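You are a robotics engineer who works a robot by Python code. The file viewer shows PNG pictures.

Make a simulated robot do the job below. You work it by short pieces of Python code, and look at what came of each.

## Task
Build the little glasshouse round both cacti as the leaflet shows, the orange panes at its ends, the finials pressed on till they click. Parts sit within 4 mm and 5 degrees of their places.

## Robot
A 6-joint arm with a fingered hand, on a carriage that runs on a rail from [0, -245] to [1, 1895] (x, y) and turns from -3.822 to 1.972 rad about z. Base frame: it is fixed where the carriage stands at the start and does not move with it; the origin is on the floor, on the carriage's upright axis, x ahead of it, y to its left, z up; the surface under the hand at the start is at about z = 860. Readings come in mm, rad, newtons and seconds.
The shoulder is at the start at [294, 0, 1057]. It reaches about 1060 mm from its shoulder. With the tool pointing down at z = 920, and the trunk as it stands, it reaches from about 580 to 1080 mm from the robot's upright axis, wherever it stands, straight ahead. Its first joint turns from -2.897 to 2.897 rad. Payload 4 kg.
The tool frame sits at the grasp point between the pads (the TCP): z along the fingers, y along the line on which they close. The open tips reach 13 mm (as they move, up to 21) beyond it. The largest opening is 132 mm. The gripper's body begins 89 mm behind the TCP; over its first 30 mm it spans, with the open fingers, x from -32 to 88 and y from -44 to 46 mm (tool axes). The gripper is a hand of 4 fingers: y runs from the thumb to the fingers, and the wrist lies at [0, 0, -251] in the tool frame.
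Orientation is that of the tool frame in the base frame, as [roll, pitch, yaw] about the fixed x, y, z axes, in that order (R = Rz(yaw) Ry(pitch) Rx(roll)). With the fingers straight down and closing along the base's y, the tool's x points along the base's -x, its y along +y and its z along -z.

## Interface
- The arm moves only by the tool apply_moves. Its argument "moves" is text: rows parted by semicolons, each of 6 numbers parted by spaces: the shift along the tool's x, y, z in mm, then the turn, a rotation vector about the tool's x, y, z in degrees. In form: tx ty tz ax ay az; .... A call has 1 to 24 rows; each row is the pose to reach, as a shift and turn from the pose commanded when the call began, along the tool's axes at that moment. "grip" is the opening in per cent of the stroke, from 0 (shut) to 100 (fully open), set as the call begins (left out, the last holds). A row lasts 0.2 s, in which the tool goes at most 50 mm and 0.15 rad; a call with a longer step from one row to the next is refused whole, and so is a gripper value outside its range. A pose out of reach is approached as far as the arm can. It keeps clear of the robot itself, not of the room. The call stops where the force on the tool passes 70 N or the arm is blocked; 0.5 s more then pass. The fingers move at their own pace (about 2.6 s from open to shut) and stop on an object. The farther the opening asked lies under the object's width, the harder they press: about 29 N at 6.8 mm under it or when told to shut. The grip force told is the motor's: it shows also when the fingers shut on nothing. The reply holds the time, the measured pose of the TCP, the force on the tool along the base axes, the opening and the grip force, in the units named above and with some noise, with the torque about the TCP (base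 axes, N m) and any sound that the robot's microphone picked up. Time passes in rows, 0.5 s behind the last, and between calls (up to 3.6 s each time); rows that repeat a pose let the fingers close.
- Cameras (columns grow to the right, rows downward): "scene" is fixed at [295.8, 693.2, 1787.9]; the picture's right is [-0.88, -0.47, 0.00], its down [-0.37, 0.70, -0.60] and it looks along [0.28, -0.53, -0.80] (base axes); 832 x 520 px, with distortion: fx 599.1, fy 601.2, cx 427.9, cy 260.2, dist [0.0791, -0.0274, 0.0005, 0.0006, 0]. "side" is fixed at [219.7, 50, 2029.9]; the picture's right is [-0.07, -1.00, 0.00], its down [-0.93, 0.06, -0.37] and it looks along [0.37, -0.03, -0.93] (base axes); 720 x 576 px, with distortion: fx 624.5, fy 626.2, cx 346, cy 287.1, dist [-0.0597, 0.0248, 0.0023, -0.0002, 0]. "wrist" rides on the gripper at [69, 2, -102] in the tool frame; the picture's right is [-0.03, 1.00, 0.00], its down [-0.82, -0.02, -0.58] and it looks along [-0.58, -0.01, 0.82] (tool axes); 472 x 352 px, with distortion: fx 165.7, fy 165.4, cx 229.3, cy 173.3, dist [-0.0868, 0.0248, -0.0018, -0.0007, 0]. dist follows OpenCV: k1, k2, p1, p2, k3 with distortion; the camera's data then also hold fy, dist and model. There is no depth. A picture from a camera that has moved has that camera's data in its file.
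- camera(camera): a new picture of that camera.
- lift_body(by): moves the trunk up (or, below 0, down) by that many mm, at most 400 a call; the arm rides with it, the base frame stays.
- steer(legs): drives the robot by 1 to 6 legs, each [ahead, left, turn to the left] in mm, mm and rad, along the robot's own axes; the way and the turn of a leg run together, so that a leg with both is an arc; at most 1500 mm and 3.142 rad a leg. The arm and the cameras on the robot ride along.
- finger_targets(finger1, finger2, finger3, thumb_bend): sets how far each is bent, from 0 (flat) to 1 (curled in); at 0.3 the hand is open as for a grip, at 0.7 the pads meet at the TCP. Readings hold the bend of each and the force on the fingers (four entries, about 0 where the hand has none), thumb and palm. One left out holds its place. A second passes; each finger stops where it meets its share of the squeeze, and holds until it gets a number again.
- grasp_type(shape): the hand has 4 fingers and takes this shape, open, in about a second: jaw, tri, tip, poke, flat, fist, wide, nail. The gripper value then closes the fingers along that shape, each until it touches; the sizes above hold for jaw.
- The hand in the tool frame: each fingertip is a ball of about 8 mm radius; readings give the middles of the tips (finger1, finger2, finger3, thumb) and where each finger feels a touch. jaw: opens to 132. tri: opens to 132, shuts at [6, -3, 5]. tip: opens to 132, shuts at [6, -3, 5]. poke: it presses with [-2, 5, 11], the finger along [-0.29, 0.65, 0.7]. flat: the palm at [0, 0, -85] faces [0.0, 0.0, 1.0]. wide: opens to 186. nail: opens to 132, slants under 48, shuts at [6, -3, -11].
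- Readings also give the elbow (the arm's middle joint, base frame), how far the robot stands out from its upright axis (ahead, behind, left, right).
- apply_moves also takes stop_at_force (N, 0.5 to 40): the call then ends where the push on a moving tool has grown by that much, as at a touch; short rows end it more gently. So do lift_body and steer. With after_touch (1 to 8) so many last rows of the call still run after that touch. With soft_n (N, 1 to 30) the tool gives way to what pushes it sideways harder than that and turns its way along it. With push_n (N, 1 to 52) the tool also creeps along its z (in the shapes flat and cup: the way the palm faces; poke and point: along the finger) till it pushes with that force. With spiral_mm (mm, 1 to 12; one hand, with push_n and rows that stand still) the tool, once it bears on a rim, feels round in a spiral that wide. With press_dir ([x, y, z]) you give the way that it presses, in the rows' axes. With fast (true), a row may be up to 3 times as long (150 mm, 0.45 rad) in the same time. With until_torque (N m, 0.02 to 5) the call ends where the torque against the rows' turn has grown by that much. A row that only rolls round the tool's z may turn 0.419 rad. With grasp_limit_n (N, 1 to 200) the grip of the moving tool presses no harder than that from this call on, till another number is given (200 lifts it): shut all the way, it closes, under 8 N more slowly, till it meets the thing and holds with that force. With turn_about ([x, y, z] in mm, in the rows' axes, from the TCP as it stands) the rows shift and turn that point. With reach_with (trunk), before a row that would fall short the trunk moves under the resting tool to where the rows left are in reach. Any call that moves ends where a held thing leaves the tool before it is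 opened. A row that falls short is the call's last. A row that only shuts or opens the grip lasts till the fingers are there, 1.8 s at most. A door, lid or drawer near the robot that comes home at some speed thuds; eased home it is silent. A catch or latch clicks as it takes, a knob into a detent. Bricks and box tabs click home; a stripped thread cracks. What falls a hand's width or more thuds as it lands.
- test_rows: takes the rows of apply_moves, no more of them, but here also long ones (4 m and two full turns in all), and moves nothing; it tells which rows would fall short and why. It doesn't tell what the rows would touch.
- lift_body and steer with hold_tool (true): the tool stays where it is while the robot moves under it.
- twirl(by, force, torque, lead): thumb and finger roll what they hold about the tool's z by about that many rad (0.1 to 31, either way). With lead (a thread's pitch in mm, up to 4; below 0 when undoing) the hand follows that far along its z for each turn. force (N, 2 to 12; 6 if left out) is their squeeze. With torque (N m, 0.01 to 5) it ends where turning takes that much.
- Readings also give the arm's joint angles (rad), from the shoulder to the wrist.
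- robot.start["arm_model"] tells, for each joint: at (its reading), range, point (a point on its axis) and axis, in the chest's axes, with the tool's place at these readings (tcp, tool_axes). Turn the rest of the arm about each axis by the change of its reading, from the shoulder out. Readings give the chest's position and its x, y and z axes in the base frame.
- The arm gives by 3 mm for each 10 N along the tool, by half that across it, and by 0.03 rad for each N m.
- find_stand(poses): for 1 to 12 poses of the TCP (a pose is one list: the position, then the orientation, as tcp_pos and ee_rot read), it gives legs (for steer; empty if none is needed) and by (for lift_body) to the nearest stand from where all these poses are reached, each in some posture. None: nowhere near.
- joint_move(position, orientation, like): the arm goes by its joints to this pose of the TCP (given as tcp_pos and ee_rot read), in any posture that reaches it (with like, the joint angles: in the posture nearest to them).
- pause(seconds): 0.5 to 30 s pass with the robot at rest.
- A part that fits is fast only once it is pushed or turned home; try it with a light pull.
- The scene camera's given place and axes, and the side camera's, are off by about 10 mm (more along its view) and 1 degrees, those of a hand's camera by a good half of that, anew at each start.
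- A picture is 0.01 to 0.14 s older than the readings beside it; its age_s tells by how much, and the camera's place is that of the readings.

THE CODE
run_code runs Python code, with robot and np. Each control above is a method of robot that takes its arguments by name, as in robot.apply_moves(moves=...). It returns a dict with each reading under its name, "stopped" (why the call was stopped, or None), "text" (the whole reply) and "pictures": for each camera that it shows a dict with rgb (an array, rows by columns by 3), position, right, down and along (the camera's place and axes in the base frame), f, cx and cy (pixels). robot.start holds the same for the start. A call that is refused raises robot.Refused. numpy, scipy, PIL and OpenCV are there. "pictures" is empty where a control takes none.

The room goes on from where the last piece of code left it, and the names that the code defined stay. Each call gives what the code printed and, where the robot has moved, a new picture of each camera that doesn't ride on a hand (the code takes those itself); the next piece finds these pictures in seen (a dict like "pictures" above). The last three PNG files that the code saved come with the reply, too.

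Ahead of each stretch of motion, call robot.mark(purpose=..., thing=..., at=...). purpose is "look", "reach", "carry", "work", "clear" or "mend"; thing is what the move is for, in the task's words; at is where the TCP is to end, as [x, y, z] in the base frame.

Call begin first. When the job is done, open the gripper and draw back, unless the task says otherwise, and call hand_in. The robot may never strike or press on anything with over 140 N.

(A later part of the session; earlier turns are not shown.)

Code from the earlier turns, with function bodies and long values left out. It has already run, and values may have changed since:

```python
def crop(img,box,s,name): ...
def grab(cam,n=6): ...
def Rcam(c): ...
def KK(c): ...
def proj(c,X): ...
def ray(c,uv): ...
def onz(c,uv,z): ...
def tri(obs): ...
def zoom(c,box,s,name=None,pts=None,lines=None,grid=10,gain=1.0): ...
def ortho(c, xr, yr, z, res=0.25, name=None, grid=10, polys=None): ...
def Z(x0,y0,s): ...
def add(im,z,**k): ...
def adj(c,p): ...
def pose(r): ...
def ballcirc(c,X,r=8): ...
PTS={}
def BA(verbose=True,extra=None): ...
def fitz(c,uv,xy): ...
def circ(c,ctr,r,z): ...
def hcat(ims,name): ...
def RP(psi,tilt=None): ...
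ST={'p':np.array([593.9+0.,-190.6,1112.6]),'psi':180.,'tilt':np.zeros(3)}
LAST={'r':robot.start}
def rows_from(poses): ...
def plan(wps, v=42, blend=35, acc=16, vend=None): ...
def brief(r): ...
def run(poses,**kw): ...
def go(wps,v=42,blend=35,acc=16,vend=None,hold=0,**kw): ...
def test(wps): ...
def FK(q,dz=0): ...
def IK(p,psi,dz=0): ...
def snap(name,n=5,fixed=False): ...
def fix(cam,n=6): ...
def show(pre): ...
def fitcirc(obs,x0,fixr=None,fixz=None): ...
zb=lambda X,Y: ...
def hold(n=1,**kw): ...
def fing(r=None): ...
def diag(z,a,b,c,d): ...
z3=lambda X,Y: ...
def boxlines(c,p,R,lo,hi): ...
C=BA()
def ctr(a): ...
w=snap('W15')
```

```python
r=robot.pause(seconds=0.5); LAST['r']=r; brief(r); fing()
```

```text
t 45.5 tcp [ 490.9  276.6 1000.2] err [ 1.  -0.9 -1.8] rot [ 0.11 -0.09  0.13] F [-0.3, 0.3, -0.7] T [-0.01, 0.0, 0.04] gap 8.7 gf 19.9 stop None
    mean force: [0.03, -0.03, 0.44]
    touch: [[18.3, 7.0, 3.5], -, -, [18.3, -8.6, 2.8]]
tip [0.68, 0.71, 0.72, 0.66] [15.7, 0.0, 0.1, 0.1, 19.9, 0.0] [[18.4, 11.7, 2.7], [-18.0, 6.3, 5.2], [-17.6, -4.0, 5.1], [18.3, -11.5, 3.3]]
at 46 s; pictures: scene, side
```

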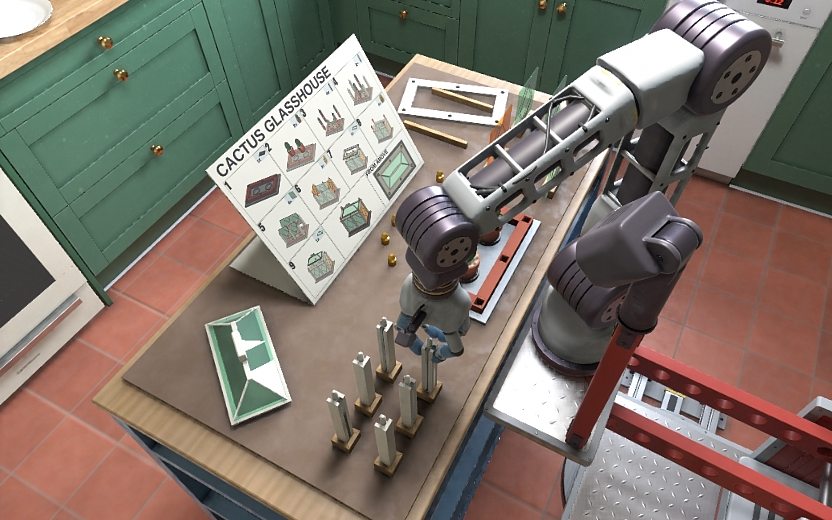

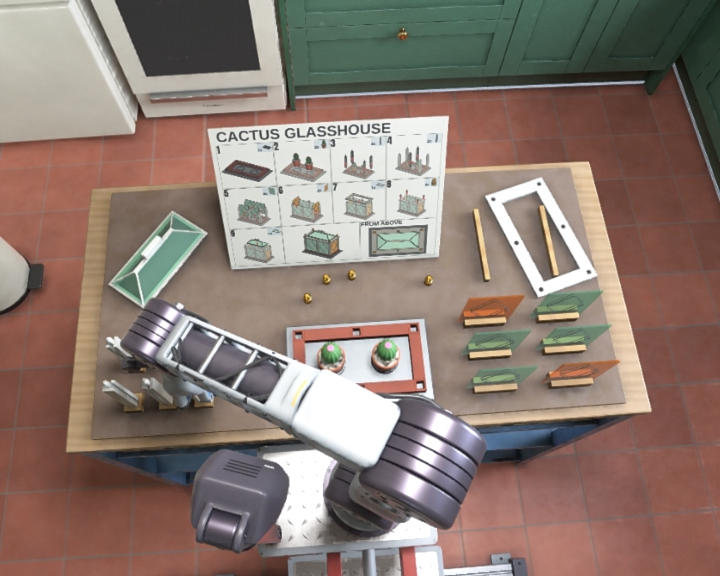

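```python
snap('W16')
robot.mark(purpose='carry',thing='corner post',at=[595.6,-122.6,1011])
r=go([((489.9,277.5,1135),90),((594.8,-122,1140),90),((594.8,-122,1041),90)],v=42,blend=45,acc=9,vend=9,hold=1); fing()
w=snap('W17'); hcat([zoom(C['W16'],(180,75,270,200),8),zoom(w,(180,75,270,200),8)],'a.png')
S=fix('scene'); zoom(S,(440,110,520,220),10,'b.png')
```

```text
t 49.6 tcp [ 594.6 -123.8 1039.5] err [-0.2 -1.8 -1.5] rot [ 0.11 -0.09  0.13] F [-0.4, 0.3, 0.4] T [0.01, -0.02, 0.0] gap 8.6 gf 20.1 stop None
    touch: [[17.7, 8.4, 3.3], -, -, [18.0, -7.0, 3.1]]
    joints allow a turn about the tool's z of: [3.316, -2.443]
tip [0.68, 0.71, 0.72, 0.66] [15.2, 0.0, 0.1, 0.1, 21.1, 0.0] [[18.4, 11.7, 2.7], [-18.0, 6.3, 5.2], [-17.6, -4.0, 5.1], [17.9, -10.0, 3.5]]
at 50 s; pictures: scene, side, a.png, b.png
```

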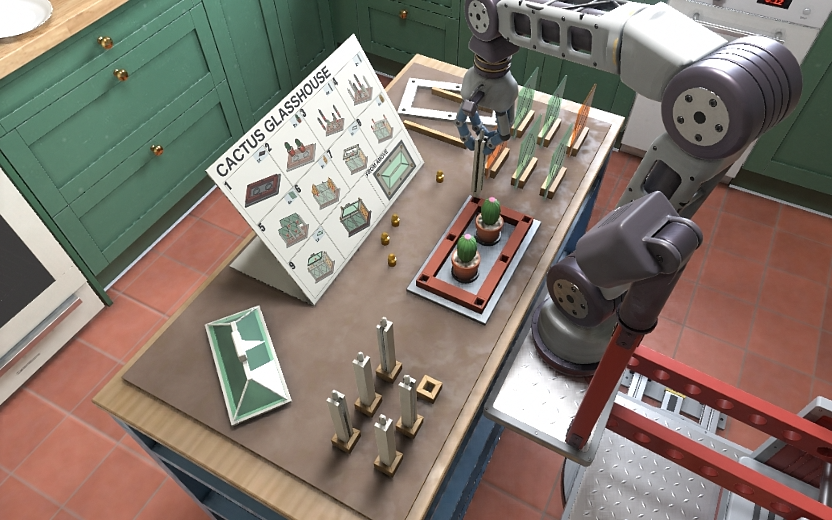

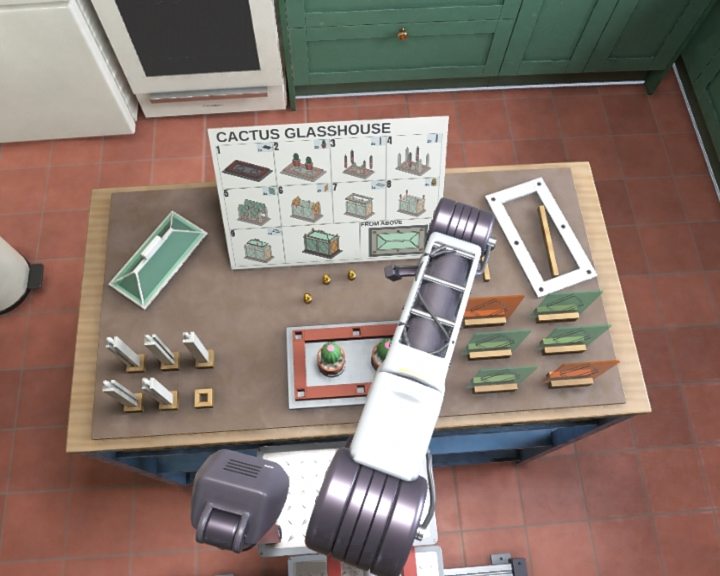

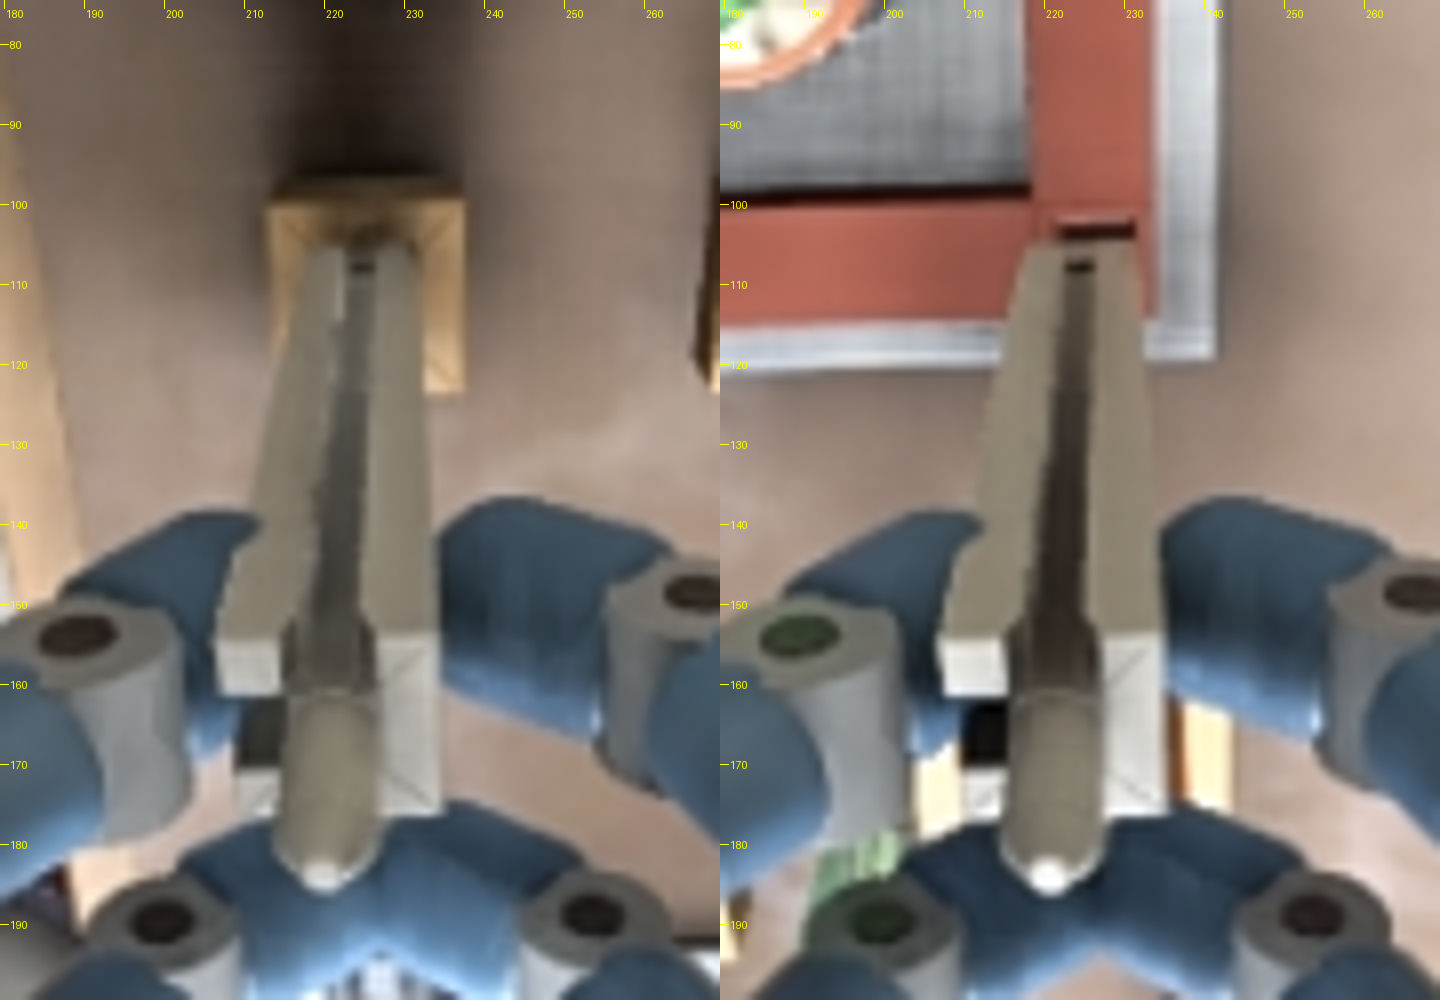

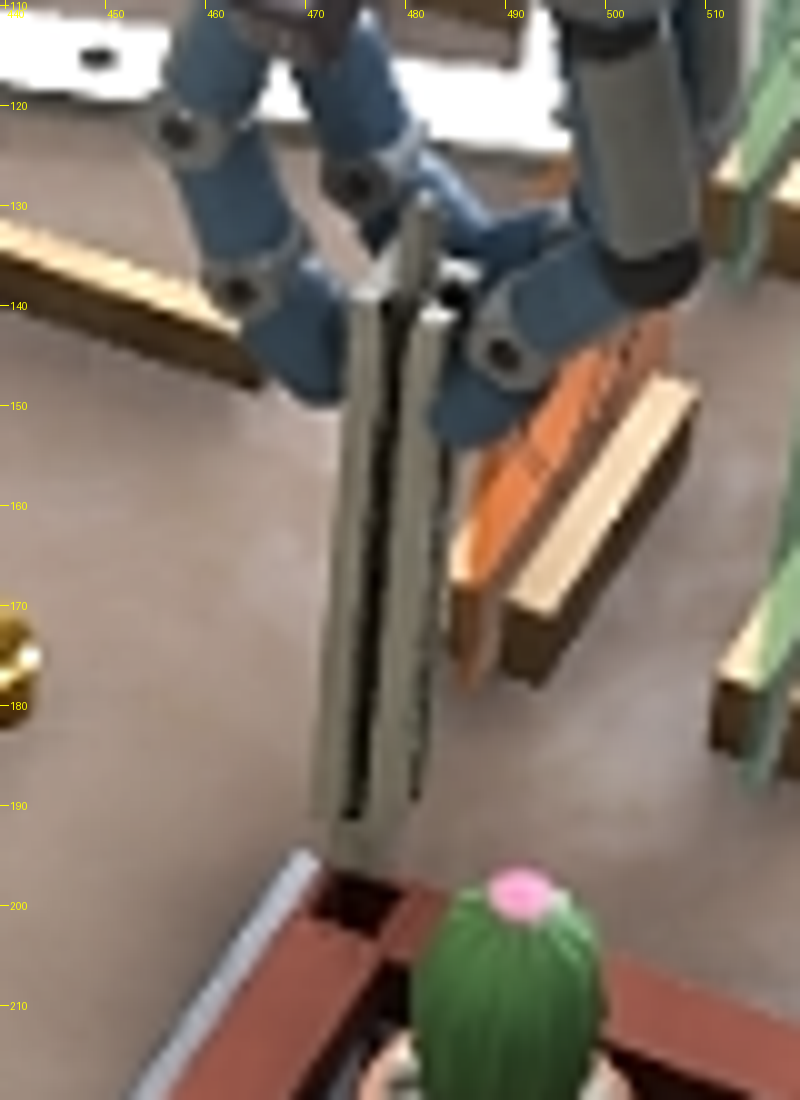

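```python
SOCK={'FR':(595.65,-104.6),'FM':(595.65,5.3),'FL':(595.5,115.2),'NR':(485.9,-104.5),'NM':(485.8,5.3),'NL':(485.7,115.1)}
ZS=896.7
def sq(c,ctr,h,z): return proj(c,[[ctr[0]+a*h,ctr[1]+b*h,z] for a,b in [(-1,-1),(1,-1),(1,1),(-1,1),(-1,-1)]])
def sill(c):
    L=[sq(c,s,h,ZS) for s in SOCK.values() for h in (7,)]
    for hx,hy in ((66,121),(44,99)):
        P=[[540.7+a*hx,5.3+b*hy] for a,b in [(-1,-1),(1,-1),(1,1),(-1,1),(-1,-1)]]
        Q=np.concatenate([np.linspace(P[i],P[i+1],20) for i in range(4)]); L.append(proj(c,np.c_[Q,np.full(len(Q),ZS)]))
    return L
w=C['W17']
hcat([zoom(w,(205,88,250,128),16,grid=5),zoom(w,(205,88,250,128),16,lines=sill(w),grid=5)],'a.png')
hcat([zoom(C['W13'],(205,88,250,128),16,grid=5),zoom(S,(462,175,490,210),18,grid=5,lines=sill(S))],'b.png')
```

```text
at 50 s; pictures: a.png, b.png
```

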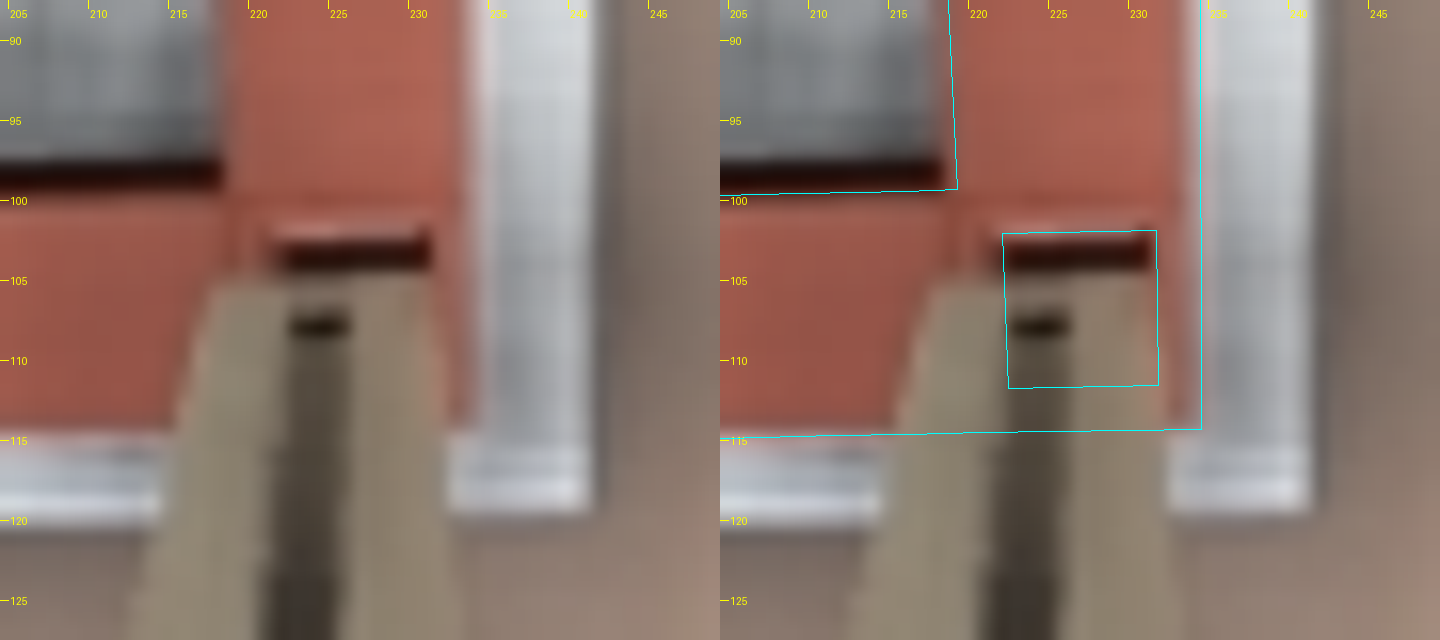

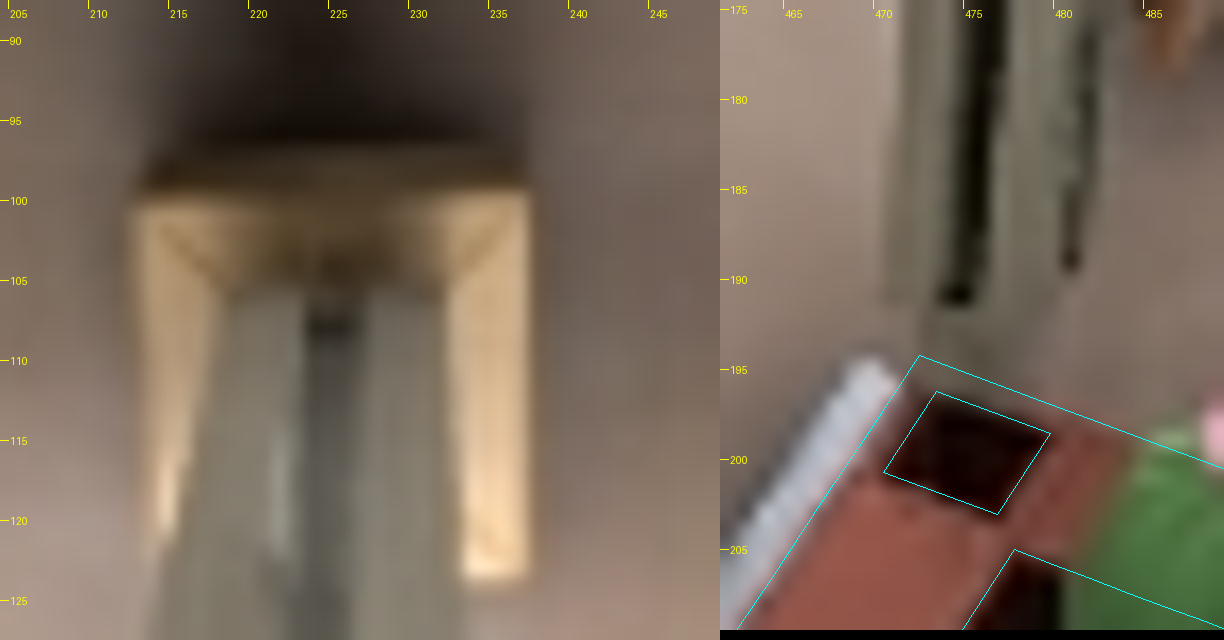

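```python
print('in holder',onz(C['W13'],[[225.3,105.3]],887.3)-[0,9,0])
foot=onz(w,[[224.4,104.8]],926.4)[0]-[0,9,0]; sk=onz(w,[[218.3,99.5]],ZS)[0]+[11,-11,0]
print(foot,sk)
d=(sk-foot)[:2]; print(d)
tg=ST['p']+[d[0],d[1],0]
r=go([((tg[0],tg[1],1034),90),((tg[0],tg[1],1007),90)],v=4,blend=2,stop_at_force=4); fing()
w=snap('W18'); zoom(w,(180,75,270,200),8,'a.png')
```

```text
in holder [[489.91901294 294.94090346 887.3       ]]
[ 592.71611693 -103.78128645  926.4       ] [ 594.17325485 -104.85145137  896.7       ]
[ 1.45713793 -1.07016492]
t 52.1 tcp [ 596.8 -123.1 1009.7] err [ 0.5 -0.   2.7] rot [ 0.23 -0.09  0.13] F [0.1, -0.2, 1.6] T [-0.01, 0.02, 0.0] gap 8.6 gf 20.0 stop stopped in row 9: the force on the tool changed by as much as was asked; the commanded pose now lies on the row's line, as far along as the tool got
    touch: [[18.5, 7.3, 3.5], -, -, [17.6, -7.0, 3.1]]
    joints allow a turn about the tool's z of: [3.316, -2.443]
    stopped in row 9: the force on the tool changed by as much as was asked; the commanded pose now lies on the row's line, as far along as the tool got
tip [0.68, 0.71, 0.72, 0.66] [15.7, 0.0, 0.0, 0.0, 21.7, 0.1] [[18.4, 11.7, 2.7], [-18.0, 6.3, 5.2], [-17.6, -4.0, 5.1], [17.9, -10.0, 3.5]]
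at 52 s; pictures: scene, side, a.png
```

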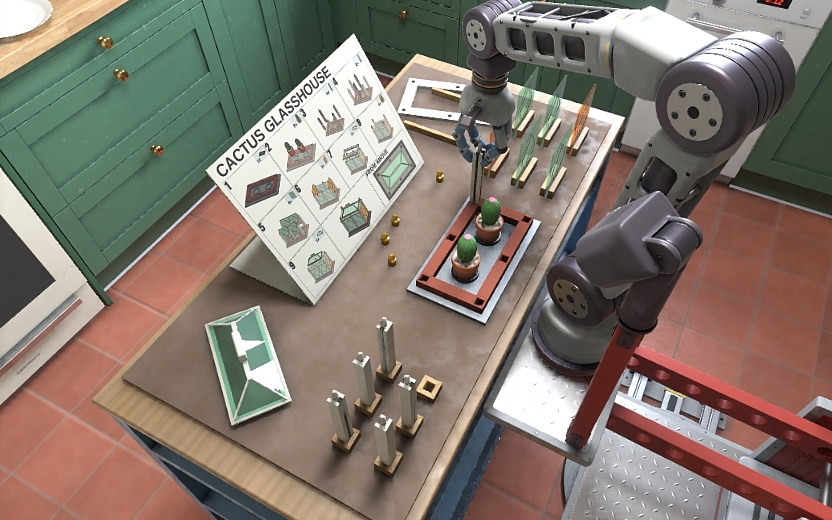

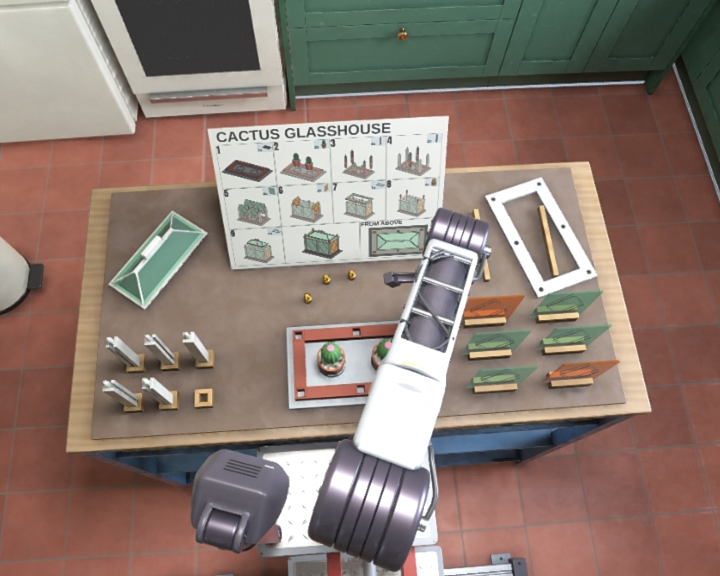

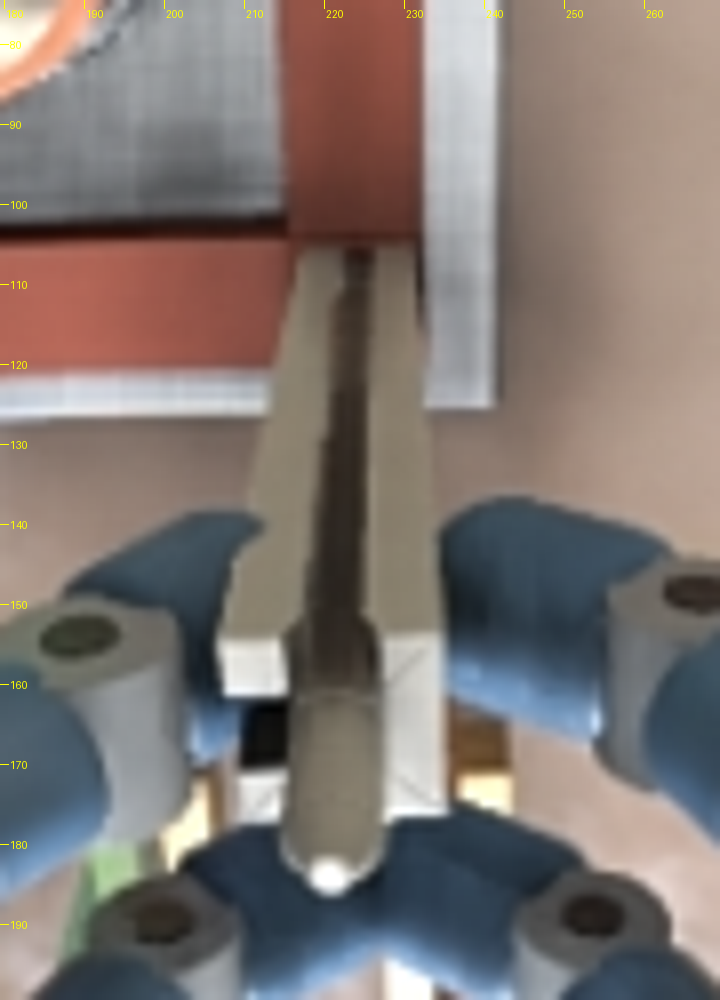

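```python
def resync(dz=1.5):
    ST['p'][2]=LAST['r']['tcp_pos'][2]+dz
POST={a:ctr(a) for a in 'ABCDEF'}
def txy(c,psi,off=18): 
    a=np.radians(psi); return np.array(c)-off*np.array([np.cos(a),np.sin(a)])
resync(1.0)
robot.mark(purpose='clear',thing='corner post',at=[596,-123,1085])
r=hold(1,grip=31)
t=txy(POST['C'],90)+[-0.8,0.7]
robot.mark(purpose='reach',thing='second corner post',at=[565.6,276.9,1001])
p=ST['p']
r=go([((p[0],p[1],1095),90),((t[0],t[1],1095),90),((t[0],t[1],1002),90)],v=44,blend=28,vend=9)
w=snap('W19'); zoom(w,(140,60,320,280),5,'a.png',pts=proj(w,[PTS[n] for n in PTS if n[0] in 'ABCDEF']))
S=fix('scene'); zoom(S,(440,110,560,240),8,'b.png')
```

```text
t 53.9 tcp [ 596.9 -123.1 1009.3] err [ 0.6 -0.  -1.4] rot [ 0.11 -0.09  0.13] F [-0.1, 0.2, -0.6] T [0.0, -0.01, -0.01] gap 45.5 gf 0.0 stop None
    mean force: [-0.02, -0.26, 1.29]
    joints allow a turn about the tool's z of: [3.316, -2.443]
t 57.9 tcp [ 566.4  276.  1000.9] err [ 1.6 -1.6 -1.1] rot [ 0.11 -0.09  0.13] F [-0.4, -0.8, 0.1] T [-0.02, 0.02, 0.0] gap 42.3 gf 0.0 stop None
    joints allow a turn about the tool's z of: [2.094, -3.84]
at 58 s; pictures: scene, side, a.png, b.png
```

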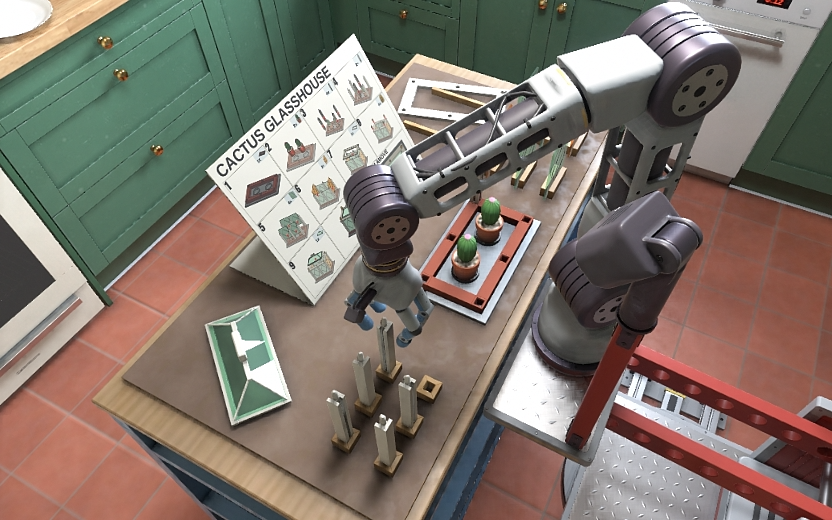

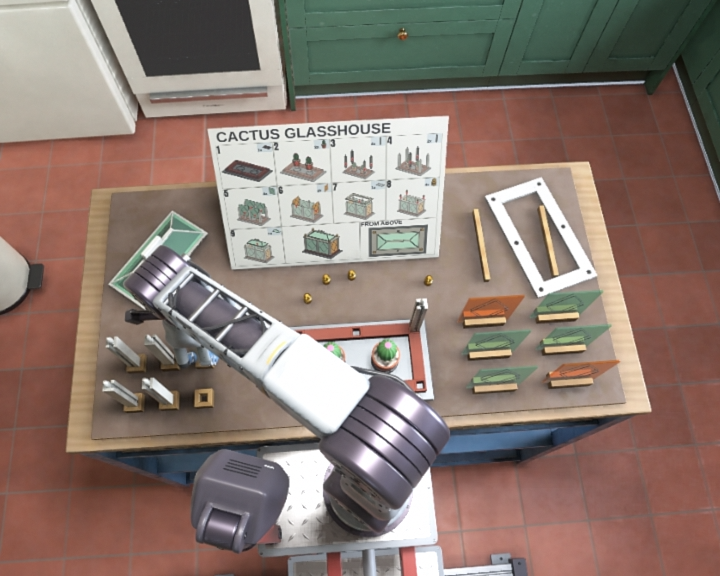

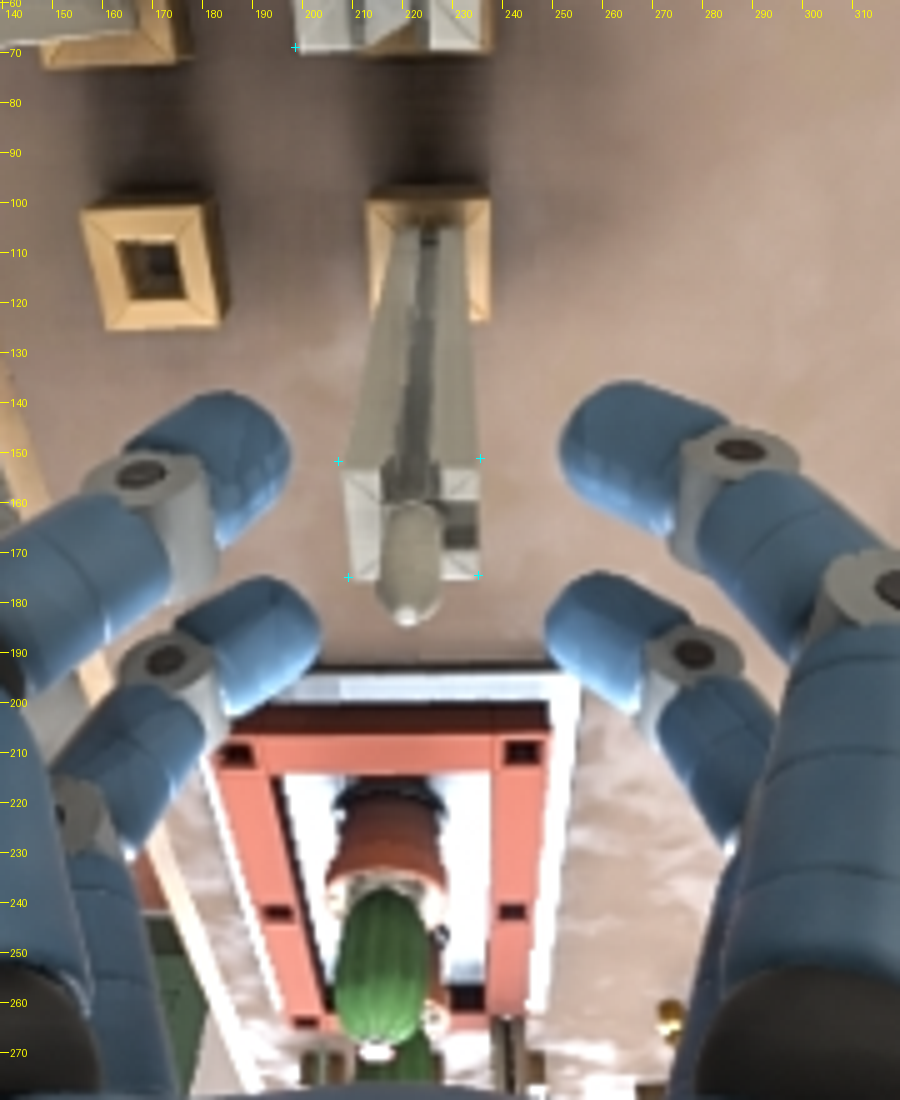

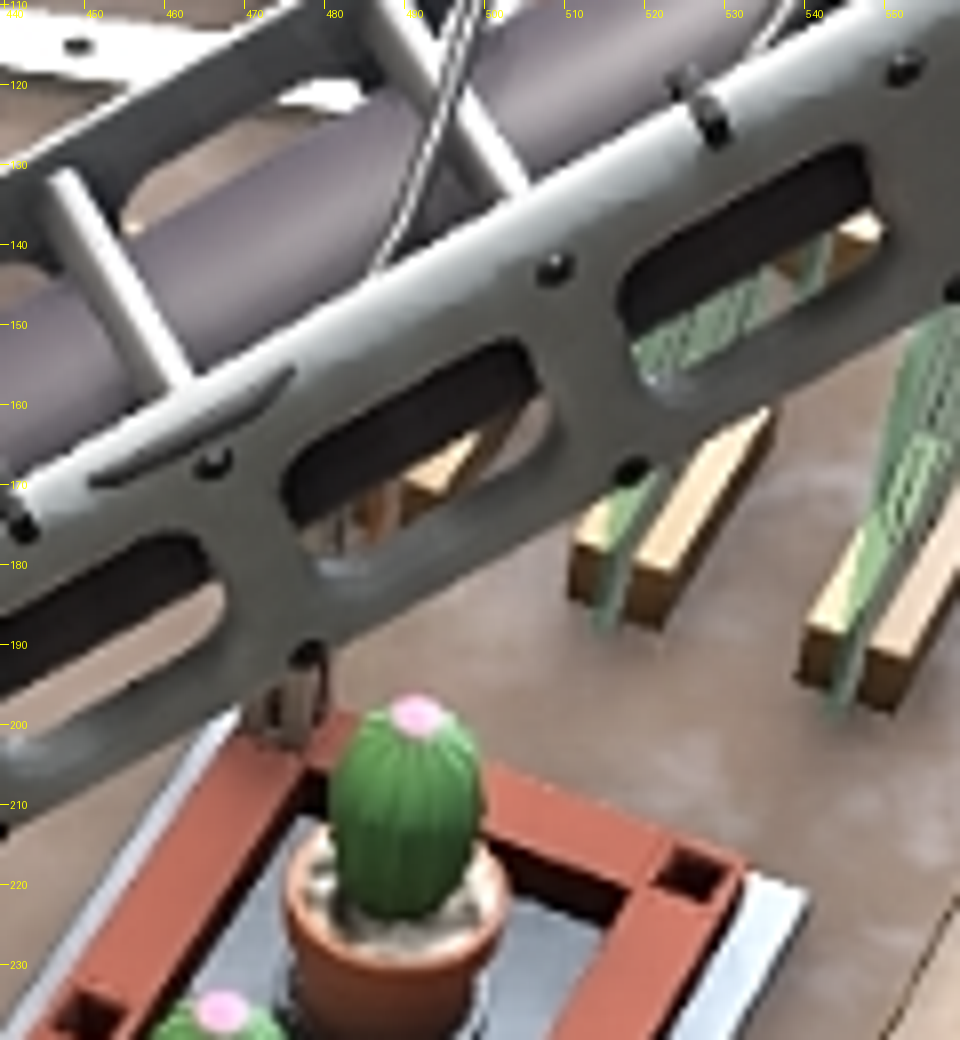

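```python
r=hold(7,grip=0,grasp_limit_n=20); fing()
snap('W20',3)
if min(r['finger forces'][0],r['finger forces'][4])>5:
    robot.mark(purpose='carry',thing='second corner post',at=[485.9,-122.5,1010])
    p=ST['p']; t=txy(SOCK['NR'],90)+[0.3,0.3]
    r=go([((p[0],p[1],1135),90),((t[0],t[1],1140),90),((t[0],t[1],1040),90)],v=42,blend=45,acc=9,vend=9,hold=1); fing()
w=snap('W21'); hcat([zoom(w,(180,75,270,200),7),zoom(w,(205,88,250,128),18,lines=sill(w),grid=5)],'a.png')
```

```text
t 60.9 tcp [ 566.4  276.  1001.4] err [ 1.6 -1.6 -0.6] rot [ 0.11 -0.09  0.13] F [-0.3, 0.8, -0.7] T [-0.01, 0.03, -0.02] gap 9.5 gf 19.9 stop None
    mean force: [0.12, 0.13, 0.08]
    touch: [[18.1, 10.1, 4.4], -, -, [18.1, -7.9, 3.8]]
    joints allow a turn about the tool's z of: [2.094, -3.84]
tip [0.67, 0.71, 0.72, 0.66] [17.5, 0.0, 0.0, 0.0, 16.4, 0.0] [[17.7, 14.2, 3.9], [-17.9, 5.8, 5.0], [-18.0, -4.1, 5.3], [18.3, -12.9, 4.2]]
t 65.0 tcp [ 487.6 -122.1 1038.2] err [ 1.4  0.1 -1.8] rot [ 0.11 -0.09  0.13] F [0.3, 0.1, -0.3] T [-0.02, 0.02, -0.02] gap 9.0 gf 20.3 stop None
    touch: [[18.1, 9.9, 4.7], -, -, [18.1, -8.6, 4.0]]
    joints allow a turn about the tool's z of: [3.491, -2.269]
tip [0.67, 0.71, 0.72, 0.66] [18.4, 0.0, 0.1, 0.0, 16.2, 0.0] [[18.5, 14.4, 3.7], [-17.9, 5.8, 5.0], [-18.0, -4.1, 5.3], [18.3, -12.9, 4.2]]
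at 65 s; pictures: scene, side, a.png
```

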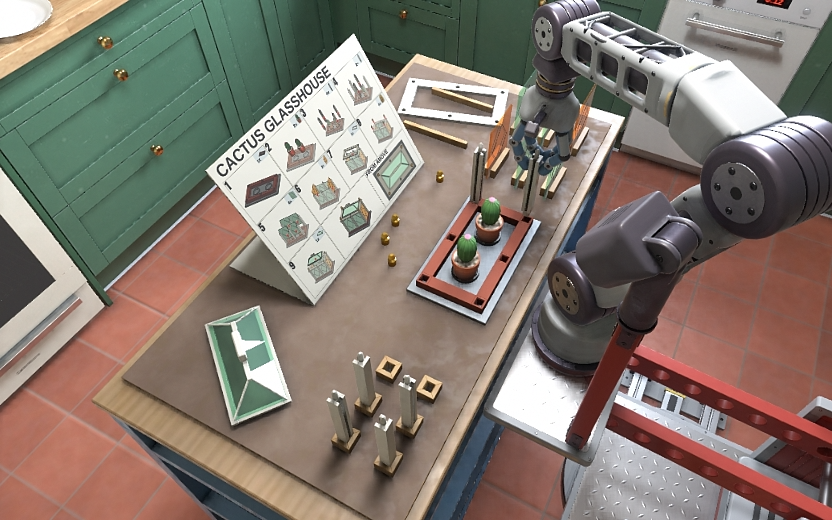

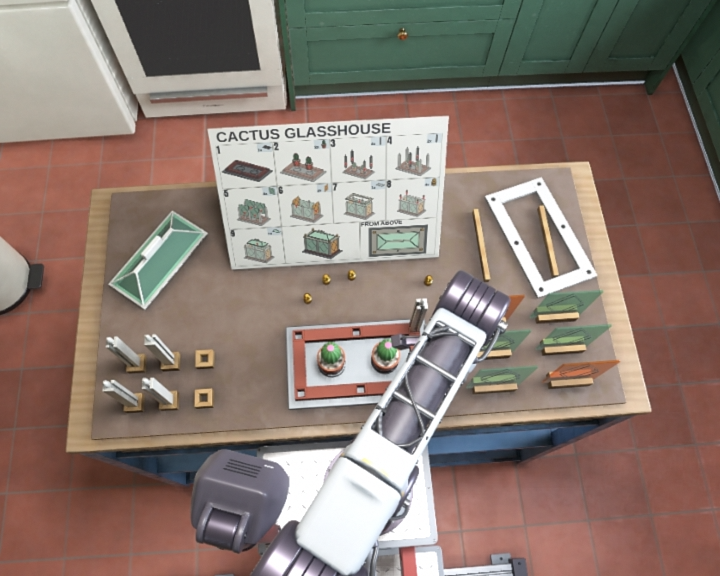

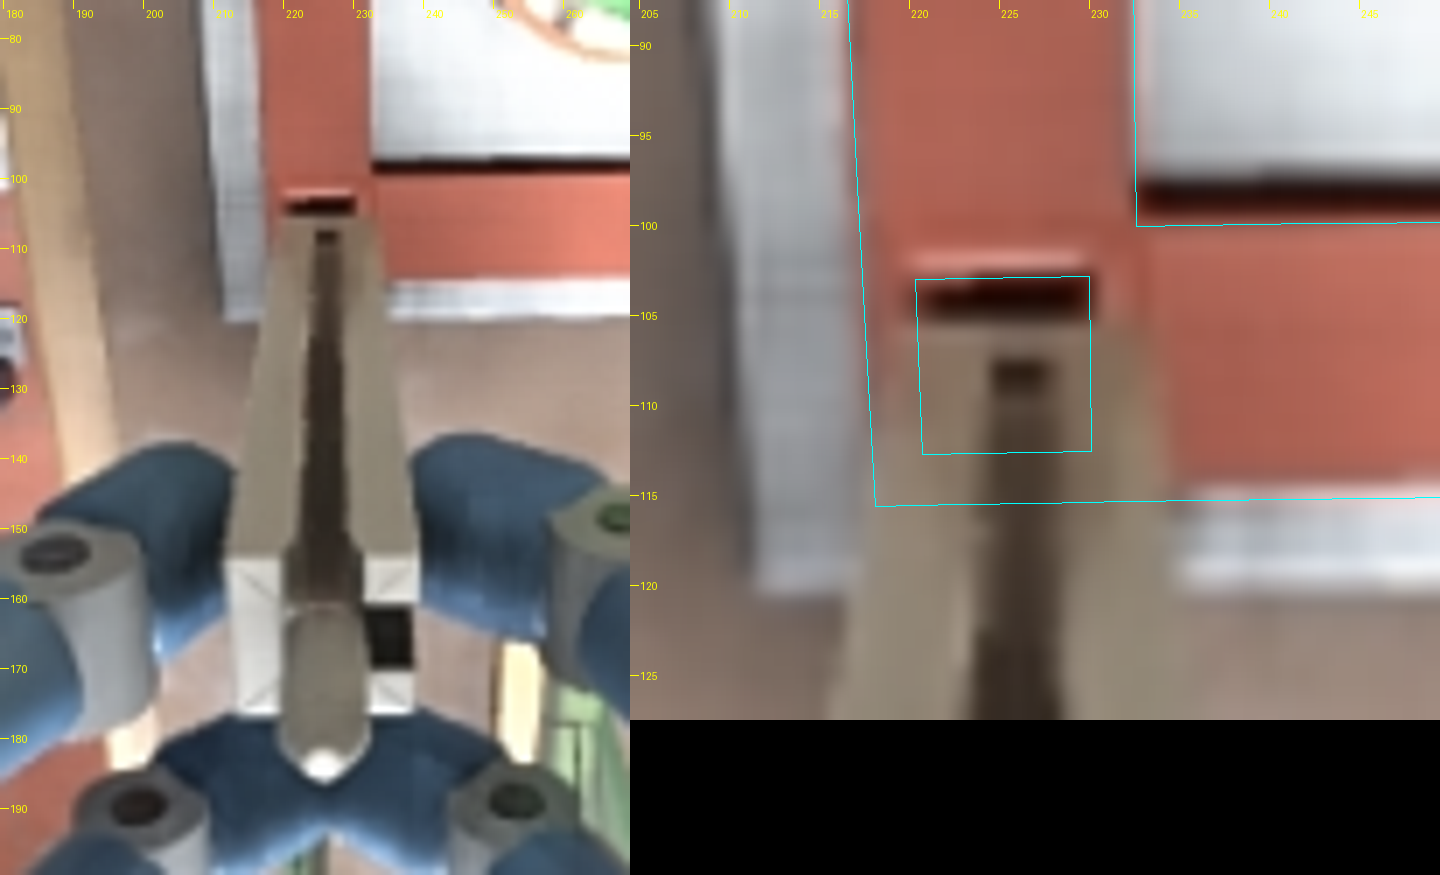

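```python
def insert_post(w,foot_uv,sk,psi,dzs=113.2):
    a=np.radians(psi); ux=np.array([np.cos(a),np.sin(a),0])
    foot=onz(w,[foot_uv],LAST['r']['tcp_pos'][2]-dzs)[0]-9*ux
    d=(np.array(sk)[:2]-foot[:2]); print('foot',foot,'socket',sk,'d',d)
    assert np.abs(d).max()<5
    tg=ST['p']+[d[0],d[1],0]
    r=go([((tg[0],tg[1],1034),psi),((tg[0],tg[1],1007),psi)],v=4,blend=2,stop_at_force=4); fing(); return r
sk=onz(w,[[232.6,99.4]],ZS)[0]+[-11,-11,0]
r=insert_post(w,(226.3,105.5),sk,90,113.8)
w=snap('W22'); zoom(w,(180,75,270,200),7,'a.png')
```

```text
foot [ 488.01765247 -103.75927264  924.4       ] socket [ 485.69052201 -103.76084727  896.7       ] d [-2.32713046e+00 -1.57462696e-03]
t 67.5 tcp [ 485.6 -122.4 1009.2] err [ 1.7 -0.2  2.2] rot [ 0.11 -0.09  0.13] F [-0.7, 0.0, 0.8] T [0.04, 0.01, -0.01] gap 9.2 gf 19.6 stop stopped in row 9: the force on the tool changed by as much as was asked; the commanded pose now lies on the row's line, as far along as the tool got
    touch: [[17.9, 9.6, 4.4], -, -, [18.8, -7.8, 4.0]]
    joints allow a turn about the tool's z of: [3.491, -2.269]
    stopped in row 9: the force on the tool changed by as much as was asked; the commanded pose now lies on the row's line, as far along as the tool got
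tip [0.67, 0.71, 0.72, 0.66] [19.4, 0.1, 0.0, 0.0, 17.3, 0.1] [[18.5, 14.4, 3.7], [-17.9, 5.8, 5.0], [-18.0, -4.1, 5.3], [18.3, -12.9, 4.2]]
at 68 s; pictures: scene, side, a.png
```

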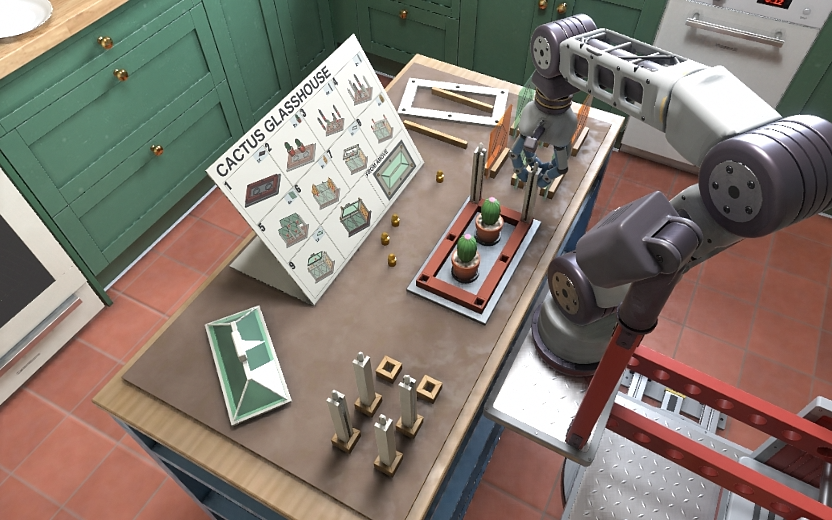

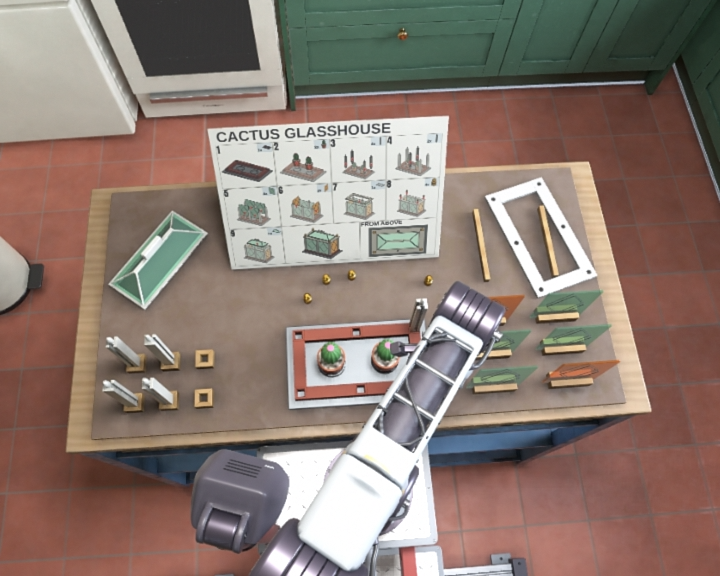

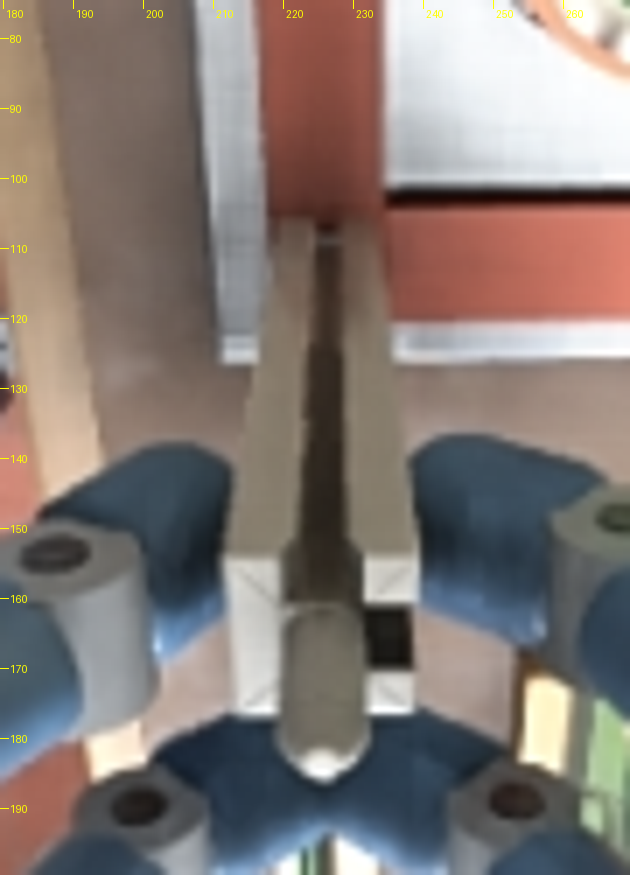

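```python
def next_post(a,label,prev,psi=90):
    resync(1.0); p=ST['p'].copy()
    robot.mark(purpose='clear',thing=prev,at=[p[0],p[1],1095])
    hold(1,grip=31)
    t=txy(POST[a],psi)
    robot.mark(purpose='reach',thing=label,at=[t[0],t[1],1001])
    t=t+[-1.4,1.2]
    return go([((p[0],p[1],1098),ST['psi']),((t[0],t[1],1098),psi),((t[0],t[1],1002),psi)],v=44,blend=28,vend=9)
r=next_post('B','third corner post','second corner post')
w=snap('W23'); zoom(w,(140,60,320,280),5,'a.png',pts=proj(w,[PTS[n] for n in PTS if n[0] in 'AB']))
```

```text
t 69.3 tcp [ 485.6 -122.4 1008.9] err [ 1.7 -0.2 -1.3] rot [ 0.11 -0.09  0.13] F [0.2, 0.3, 1.0] T [-0.06, 0.0, -0.01] gap 41.7 gf 0.1 stop None
    mean force: [-0.04, -0.1, 0.47]
    joints allow a turn about the tool's z of: [3.491, -2.269]
t 73.3 tcp [565.6 342.3 999.6] err [ 1.4 -0.8 -2.4] rot [ 0.11 -0.09  0.13] F [0.0, -0.9, 0.0] T [0.02, 0.02, 0.03] gap 41.2 gf 0.1 stop None
    joints allow a turn about the tool's z of: [1.92, -3.84]
at 73 s; pictures: scene, side, a.png
```

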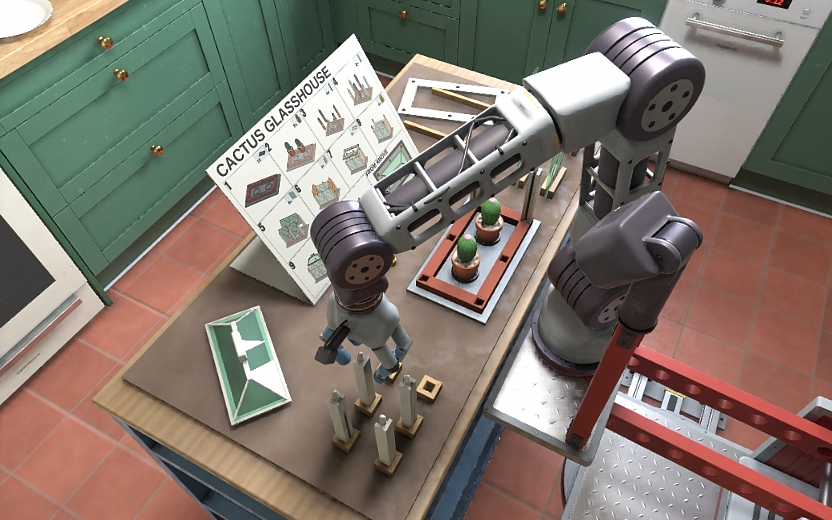

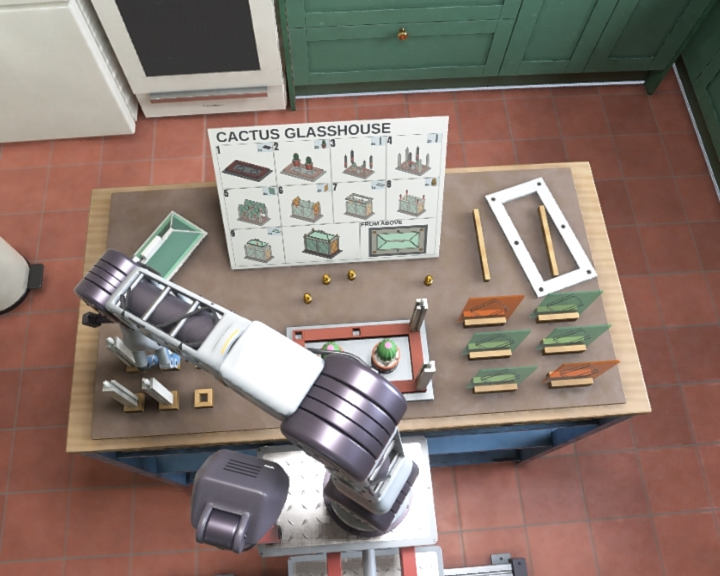

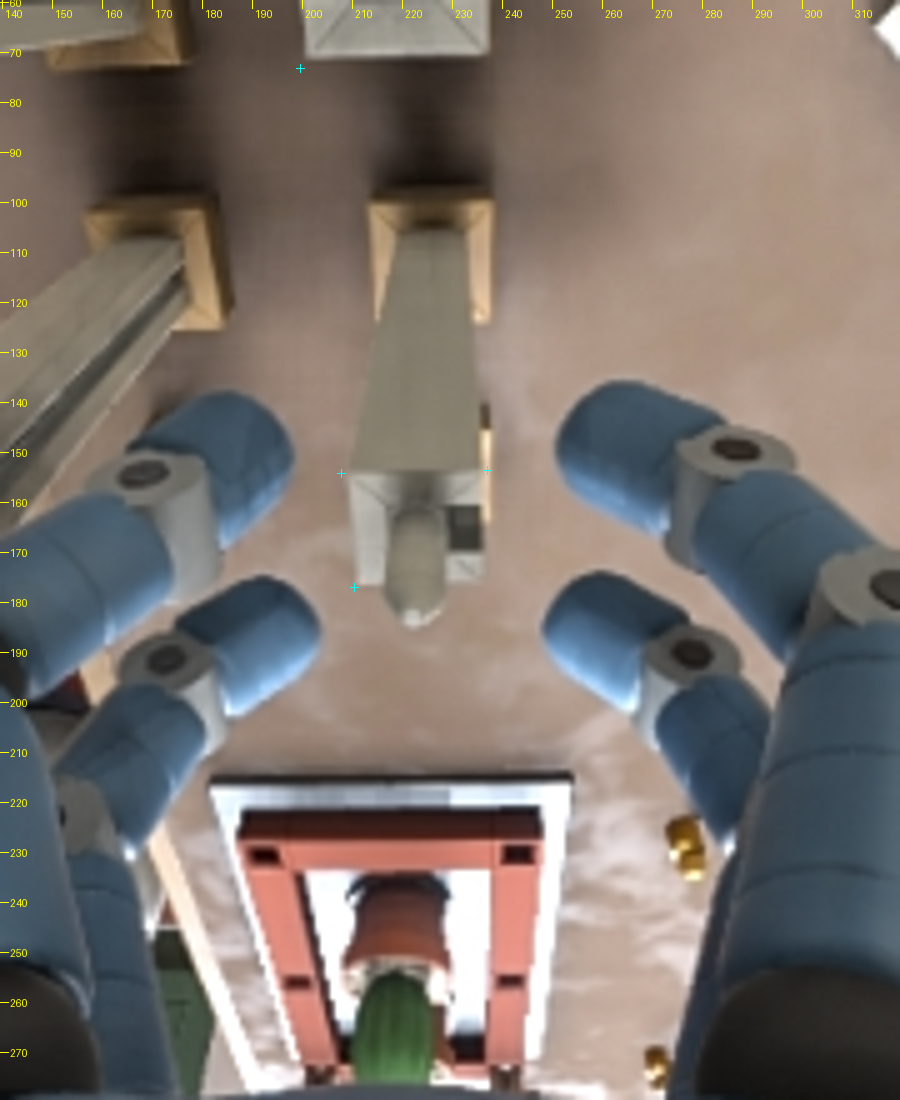

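```python
def carry_post(s,psi,label,zc=1135,via=[],blend=45,off=(-0.7,0.5)):
    r=hold(7,grip=0,grasp_limit_n=20); fing()
    assert min(r['finger forces'][0],r['finger forces'][4])>5
    p=ST['p'].copy(); t=txy(SOCK[s],psi)
    robot.mark(purpose='carry',thing=label,at=[t[0],t[1],1009]); t=t+off
    r=go([((p[0],p[1],zc),ST['psi'])]+via+[((t[0],t[1],zc+3),psi),((t[0],t[1],1040),psi)],v=42,blend=blend,acc=9,vend=9,hold=1); fing()
    return r
r=carry_post('FL',0,'third corner post',zc=1080,blend=30)
w=snap('W24'); hcat([zoom(w,(180,75,270,200),7),zoom(w,(205,88,250,128),18,lines=sill(w),grid=5)],'a.png')
```

```text
t 76.0 tcp [565.6 342.3 999.9] err [ 1.4 -0.8 -2.1] rot [ 0.11 -0.09  0.13] F [0.6, 0.1, -0.2] T [-0.01, -0.02, 0.03] gap 8.8 gf 20.0 stop None
    mean force: [-0.07, -0.05, 0.09]
    touch: [[18.4, 9.6, 3.8], -, -, [18.5, -7.8, 4.4]]
    joints allow a turn about the tool's z of: [1.92, -3.84]
tip [0.66, 0.71, 0.71, 0.66] [18.5, 0.1, 0.0, 0.1, 17.4, 0.1] [[18.8, 15.0, 3.9], [-17.8, 4.9, 3.9], [-18.0, -5.4, 5.1], [17.7, -12.7, 3.9]]
t 80.2 tcp [ 577.8  114.5 1038.5] err [ 1.  -1.2 -1.5] rot [ 0.09 -0.11  0.23] F [0.7, 0.8, 0.5] T [0.0, 0.0, -0.02] gap 8.8 gf 20.1 stop None
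    touch: [[19.7, 10.2, 4.6], -, -, [17.6, -8.1, 4.2]]
    joints allow a turn about the tool's z of: [0.873, -4.887]
tip [0.66, 0.71, 0.71, 0.66] [18.8, 0.0, 0.0, 0.1, 17.1, 0.1] [[18.8, 15.0, 3.9], [-17.8, 4.9, 3.9], [-18.0, -5.4, 5.1], [17.7, -12.7, 3.9]]
at 80 s; pictures: scene, side, a.png
```

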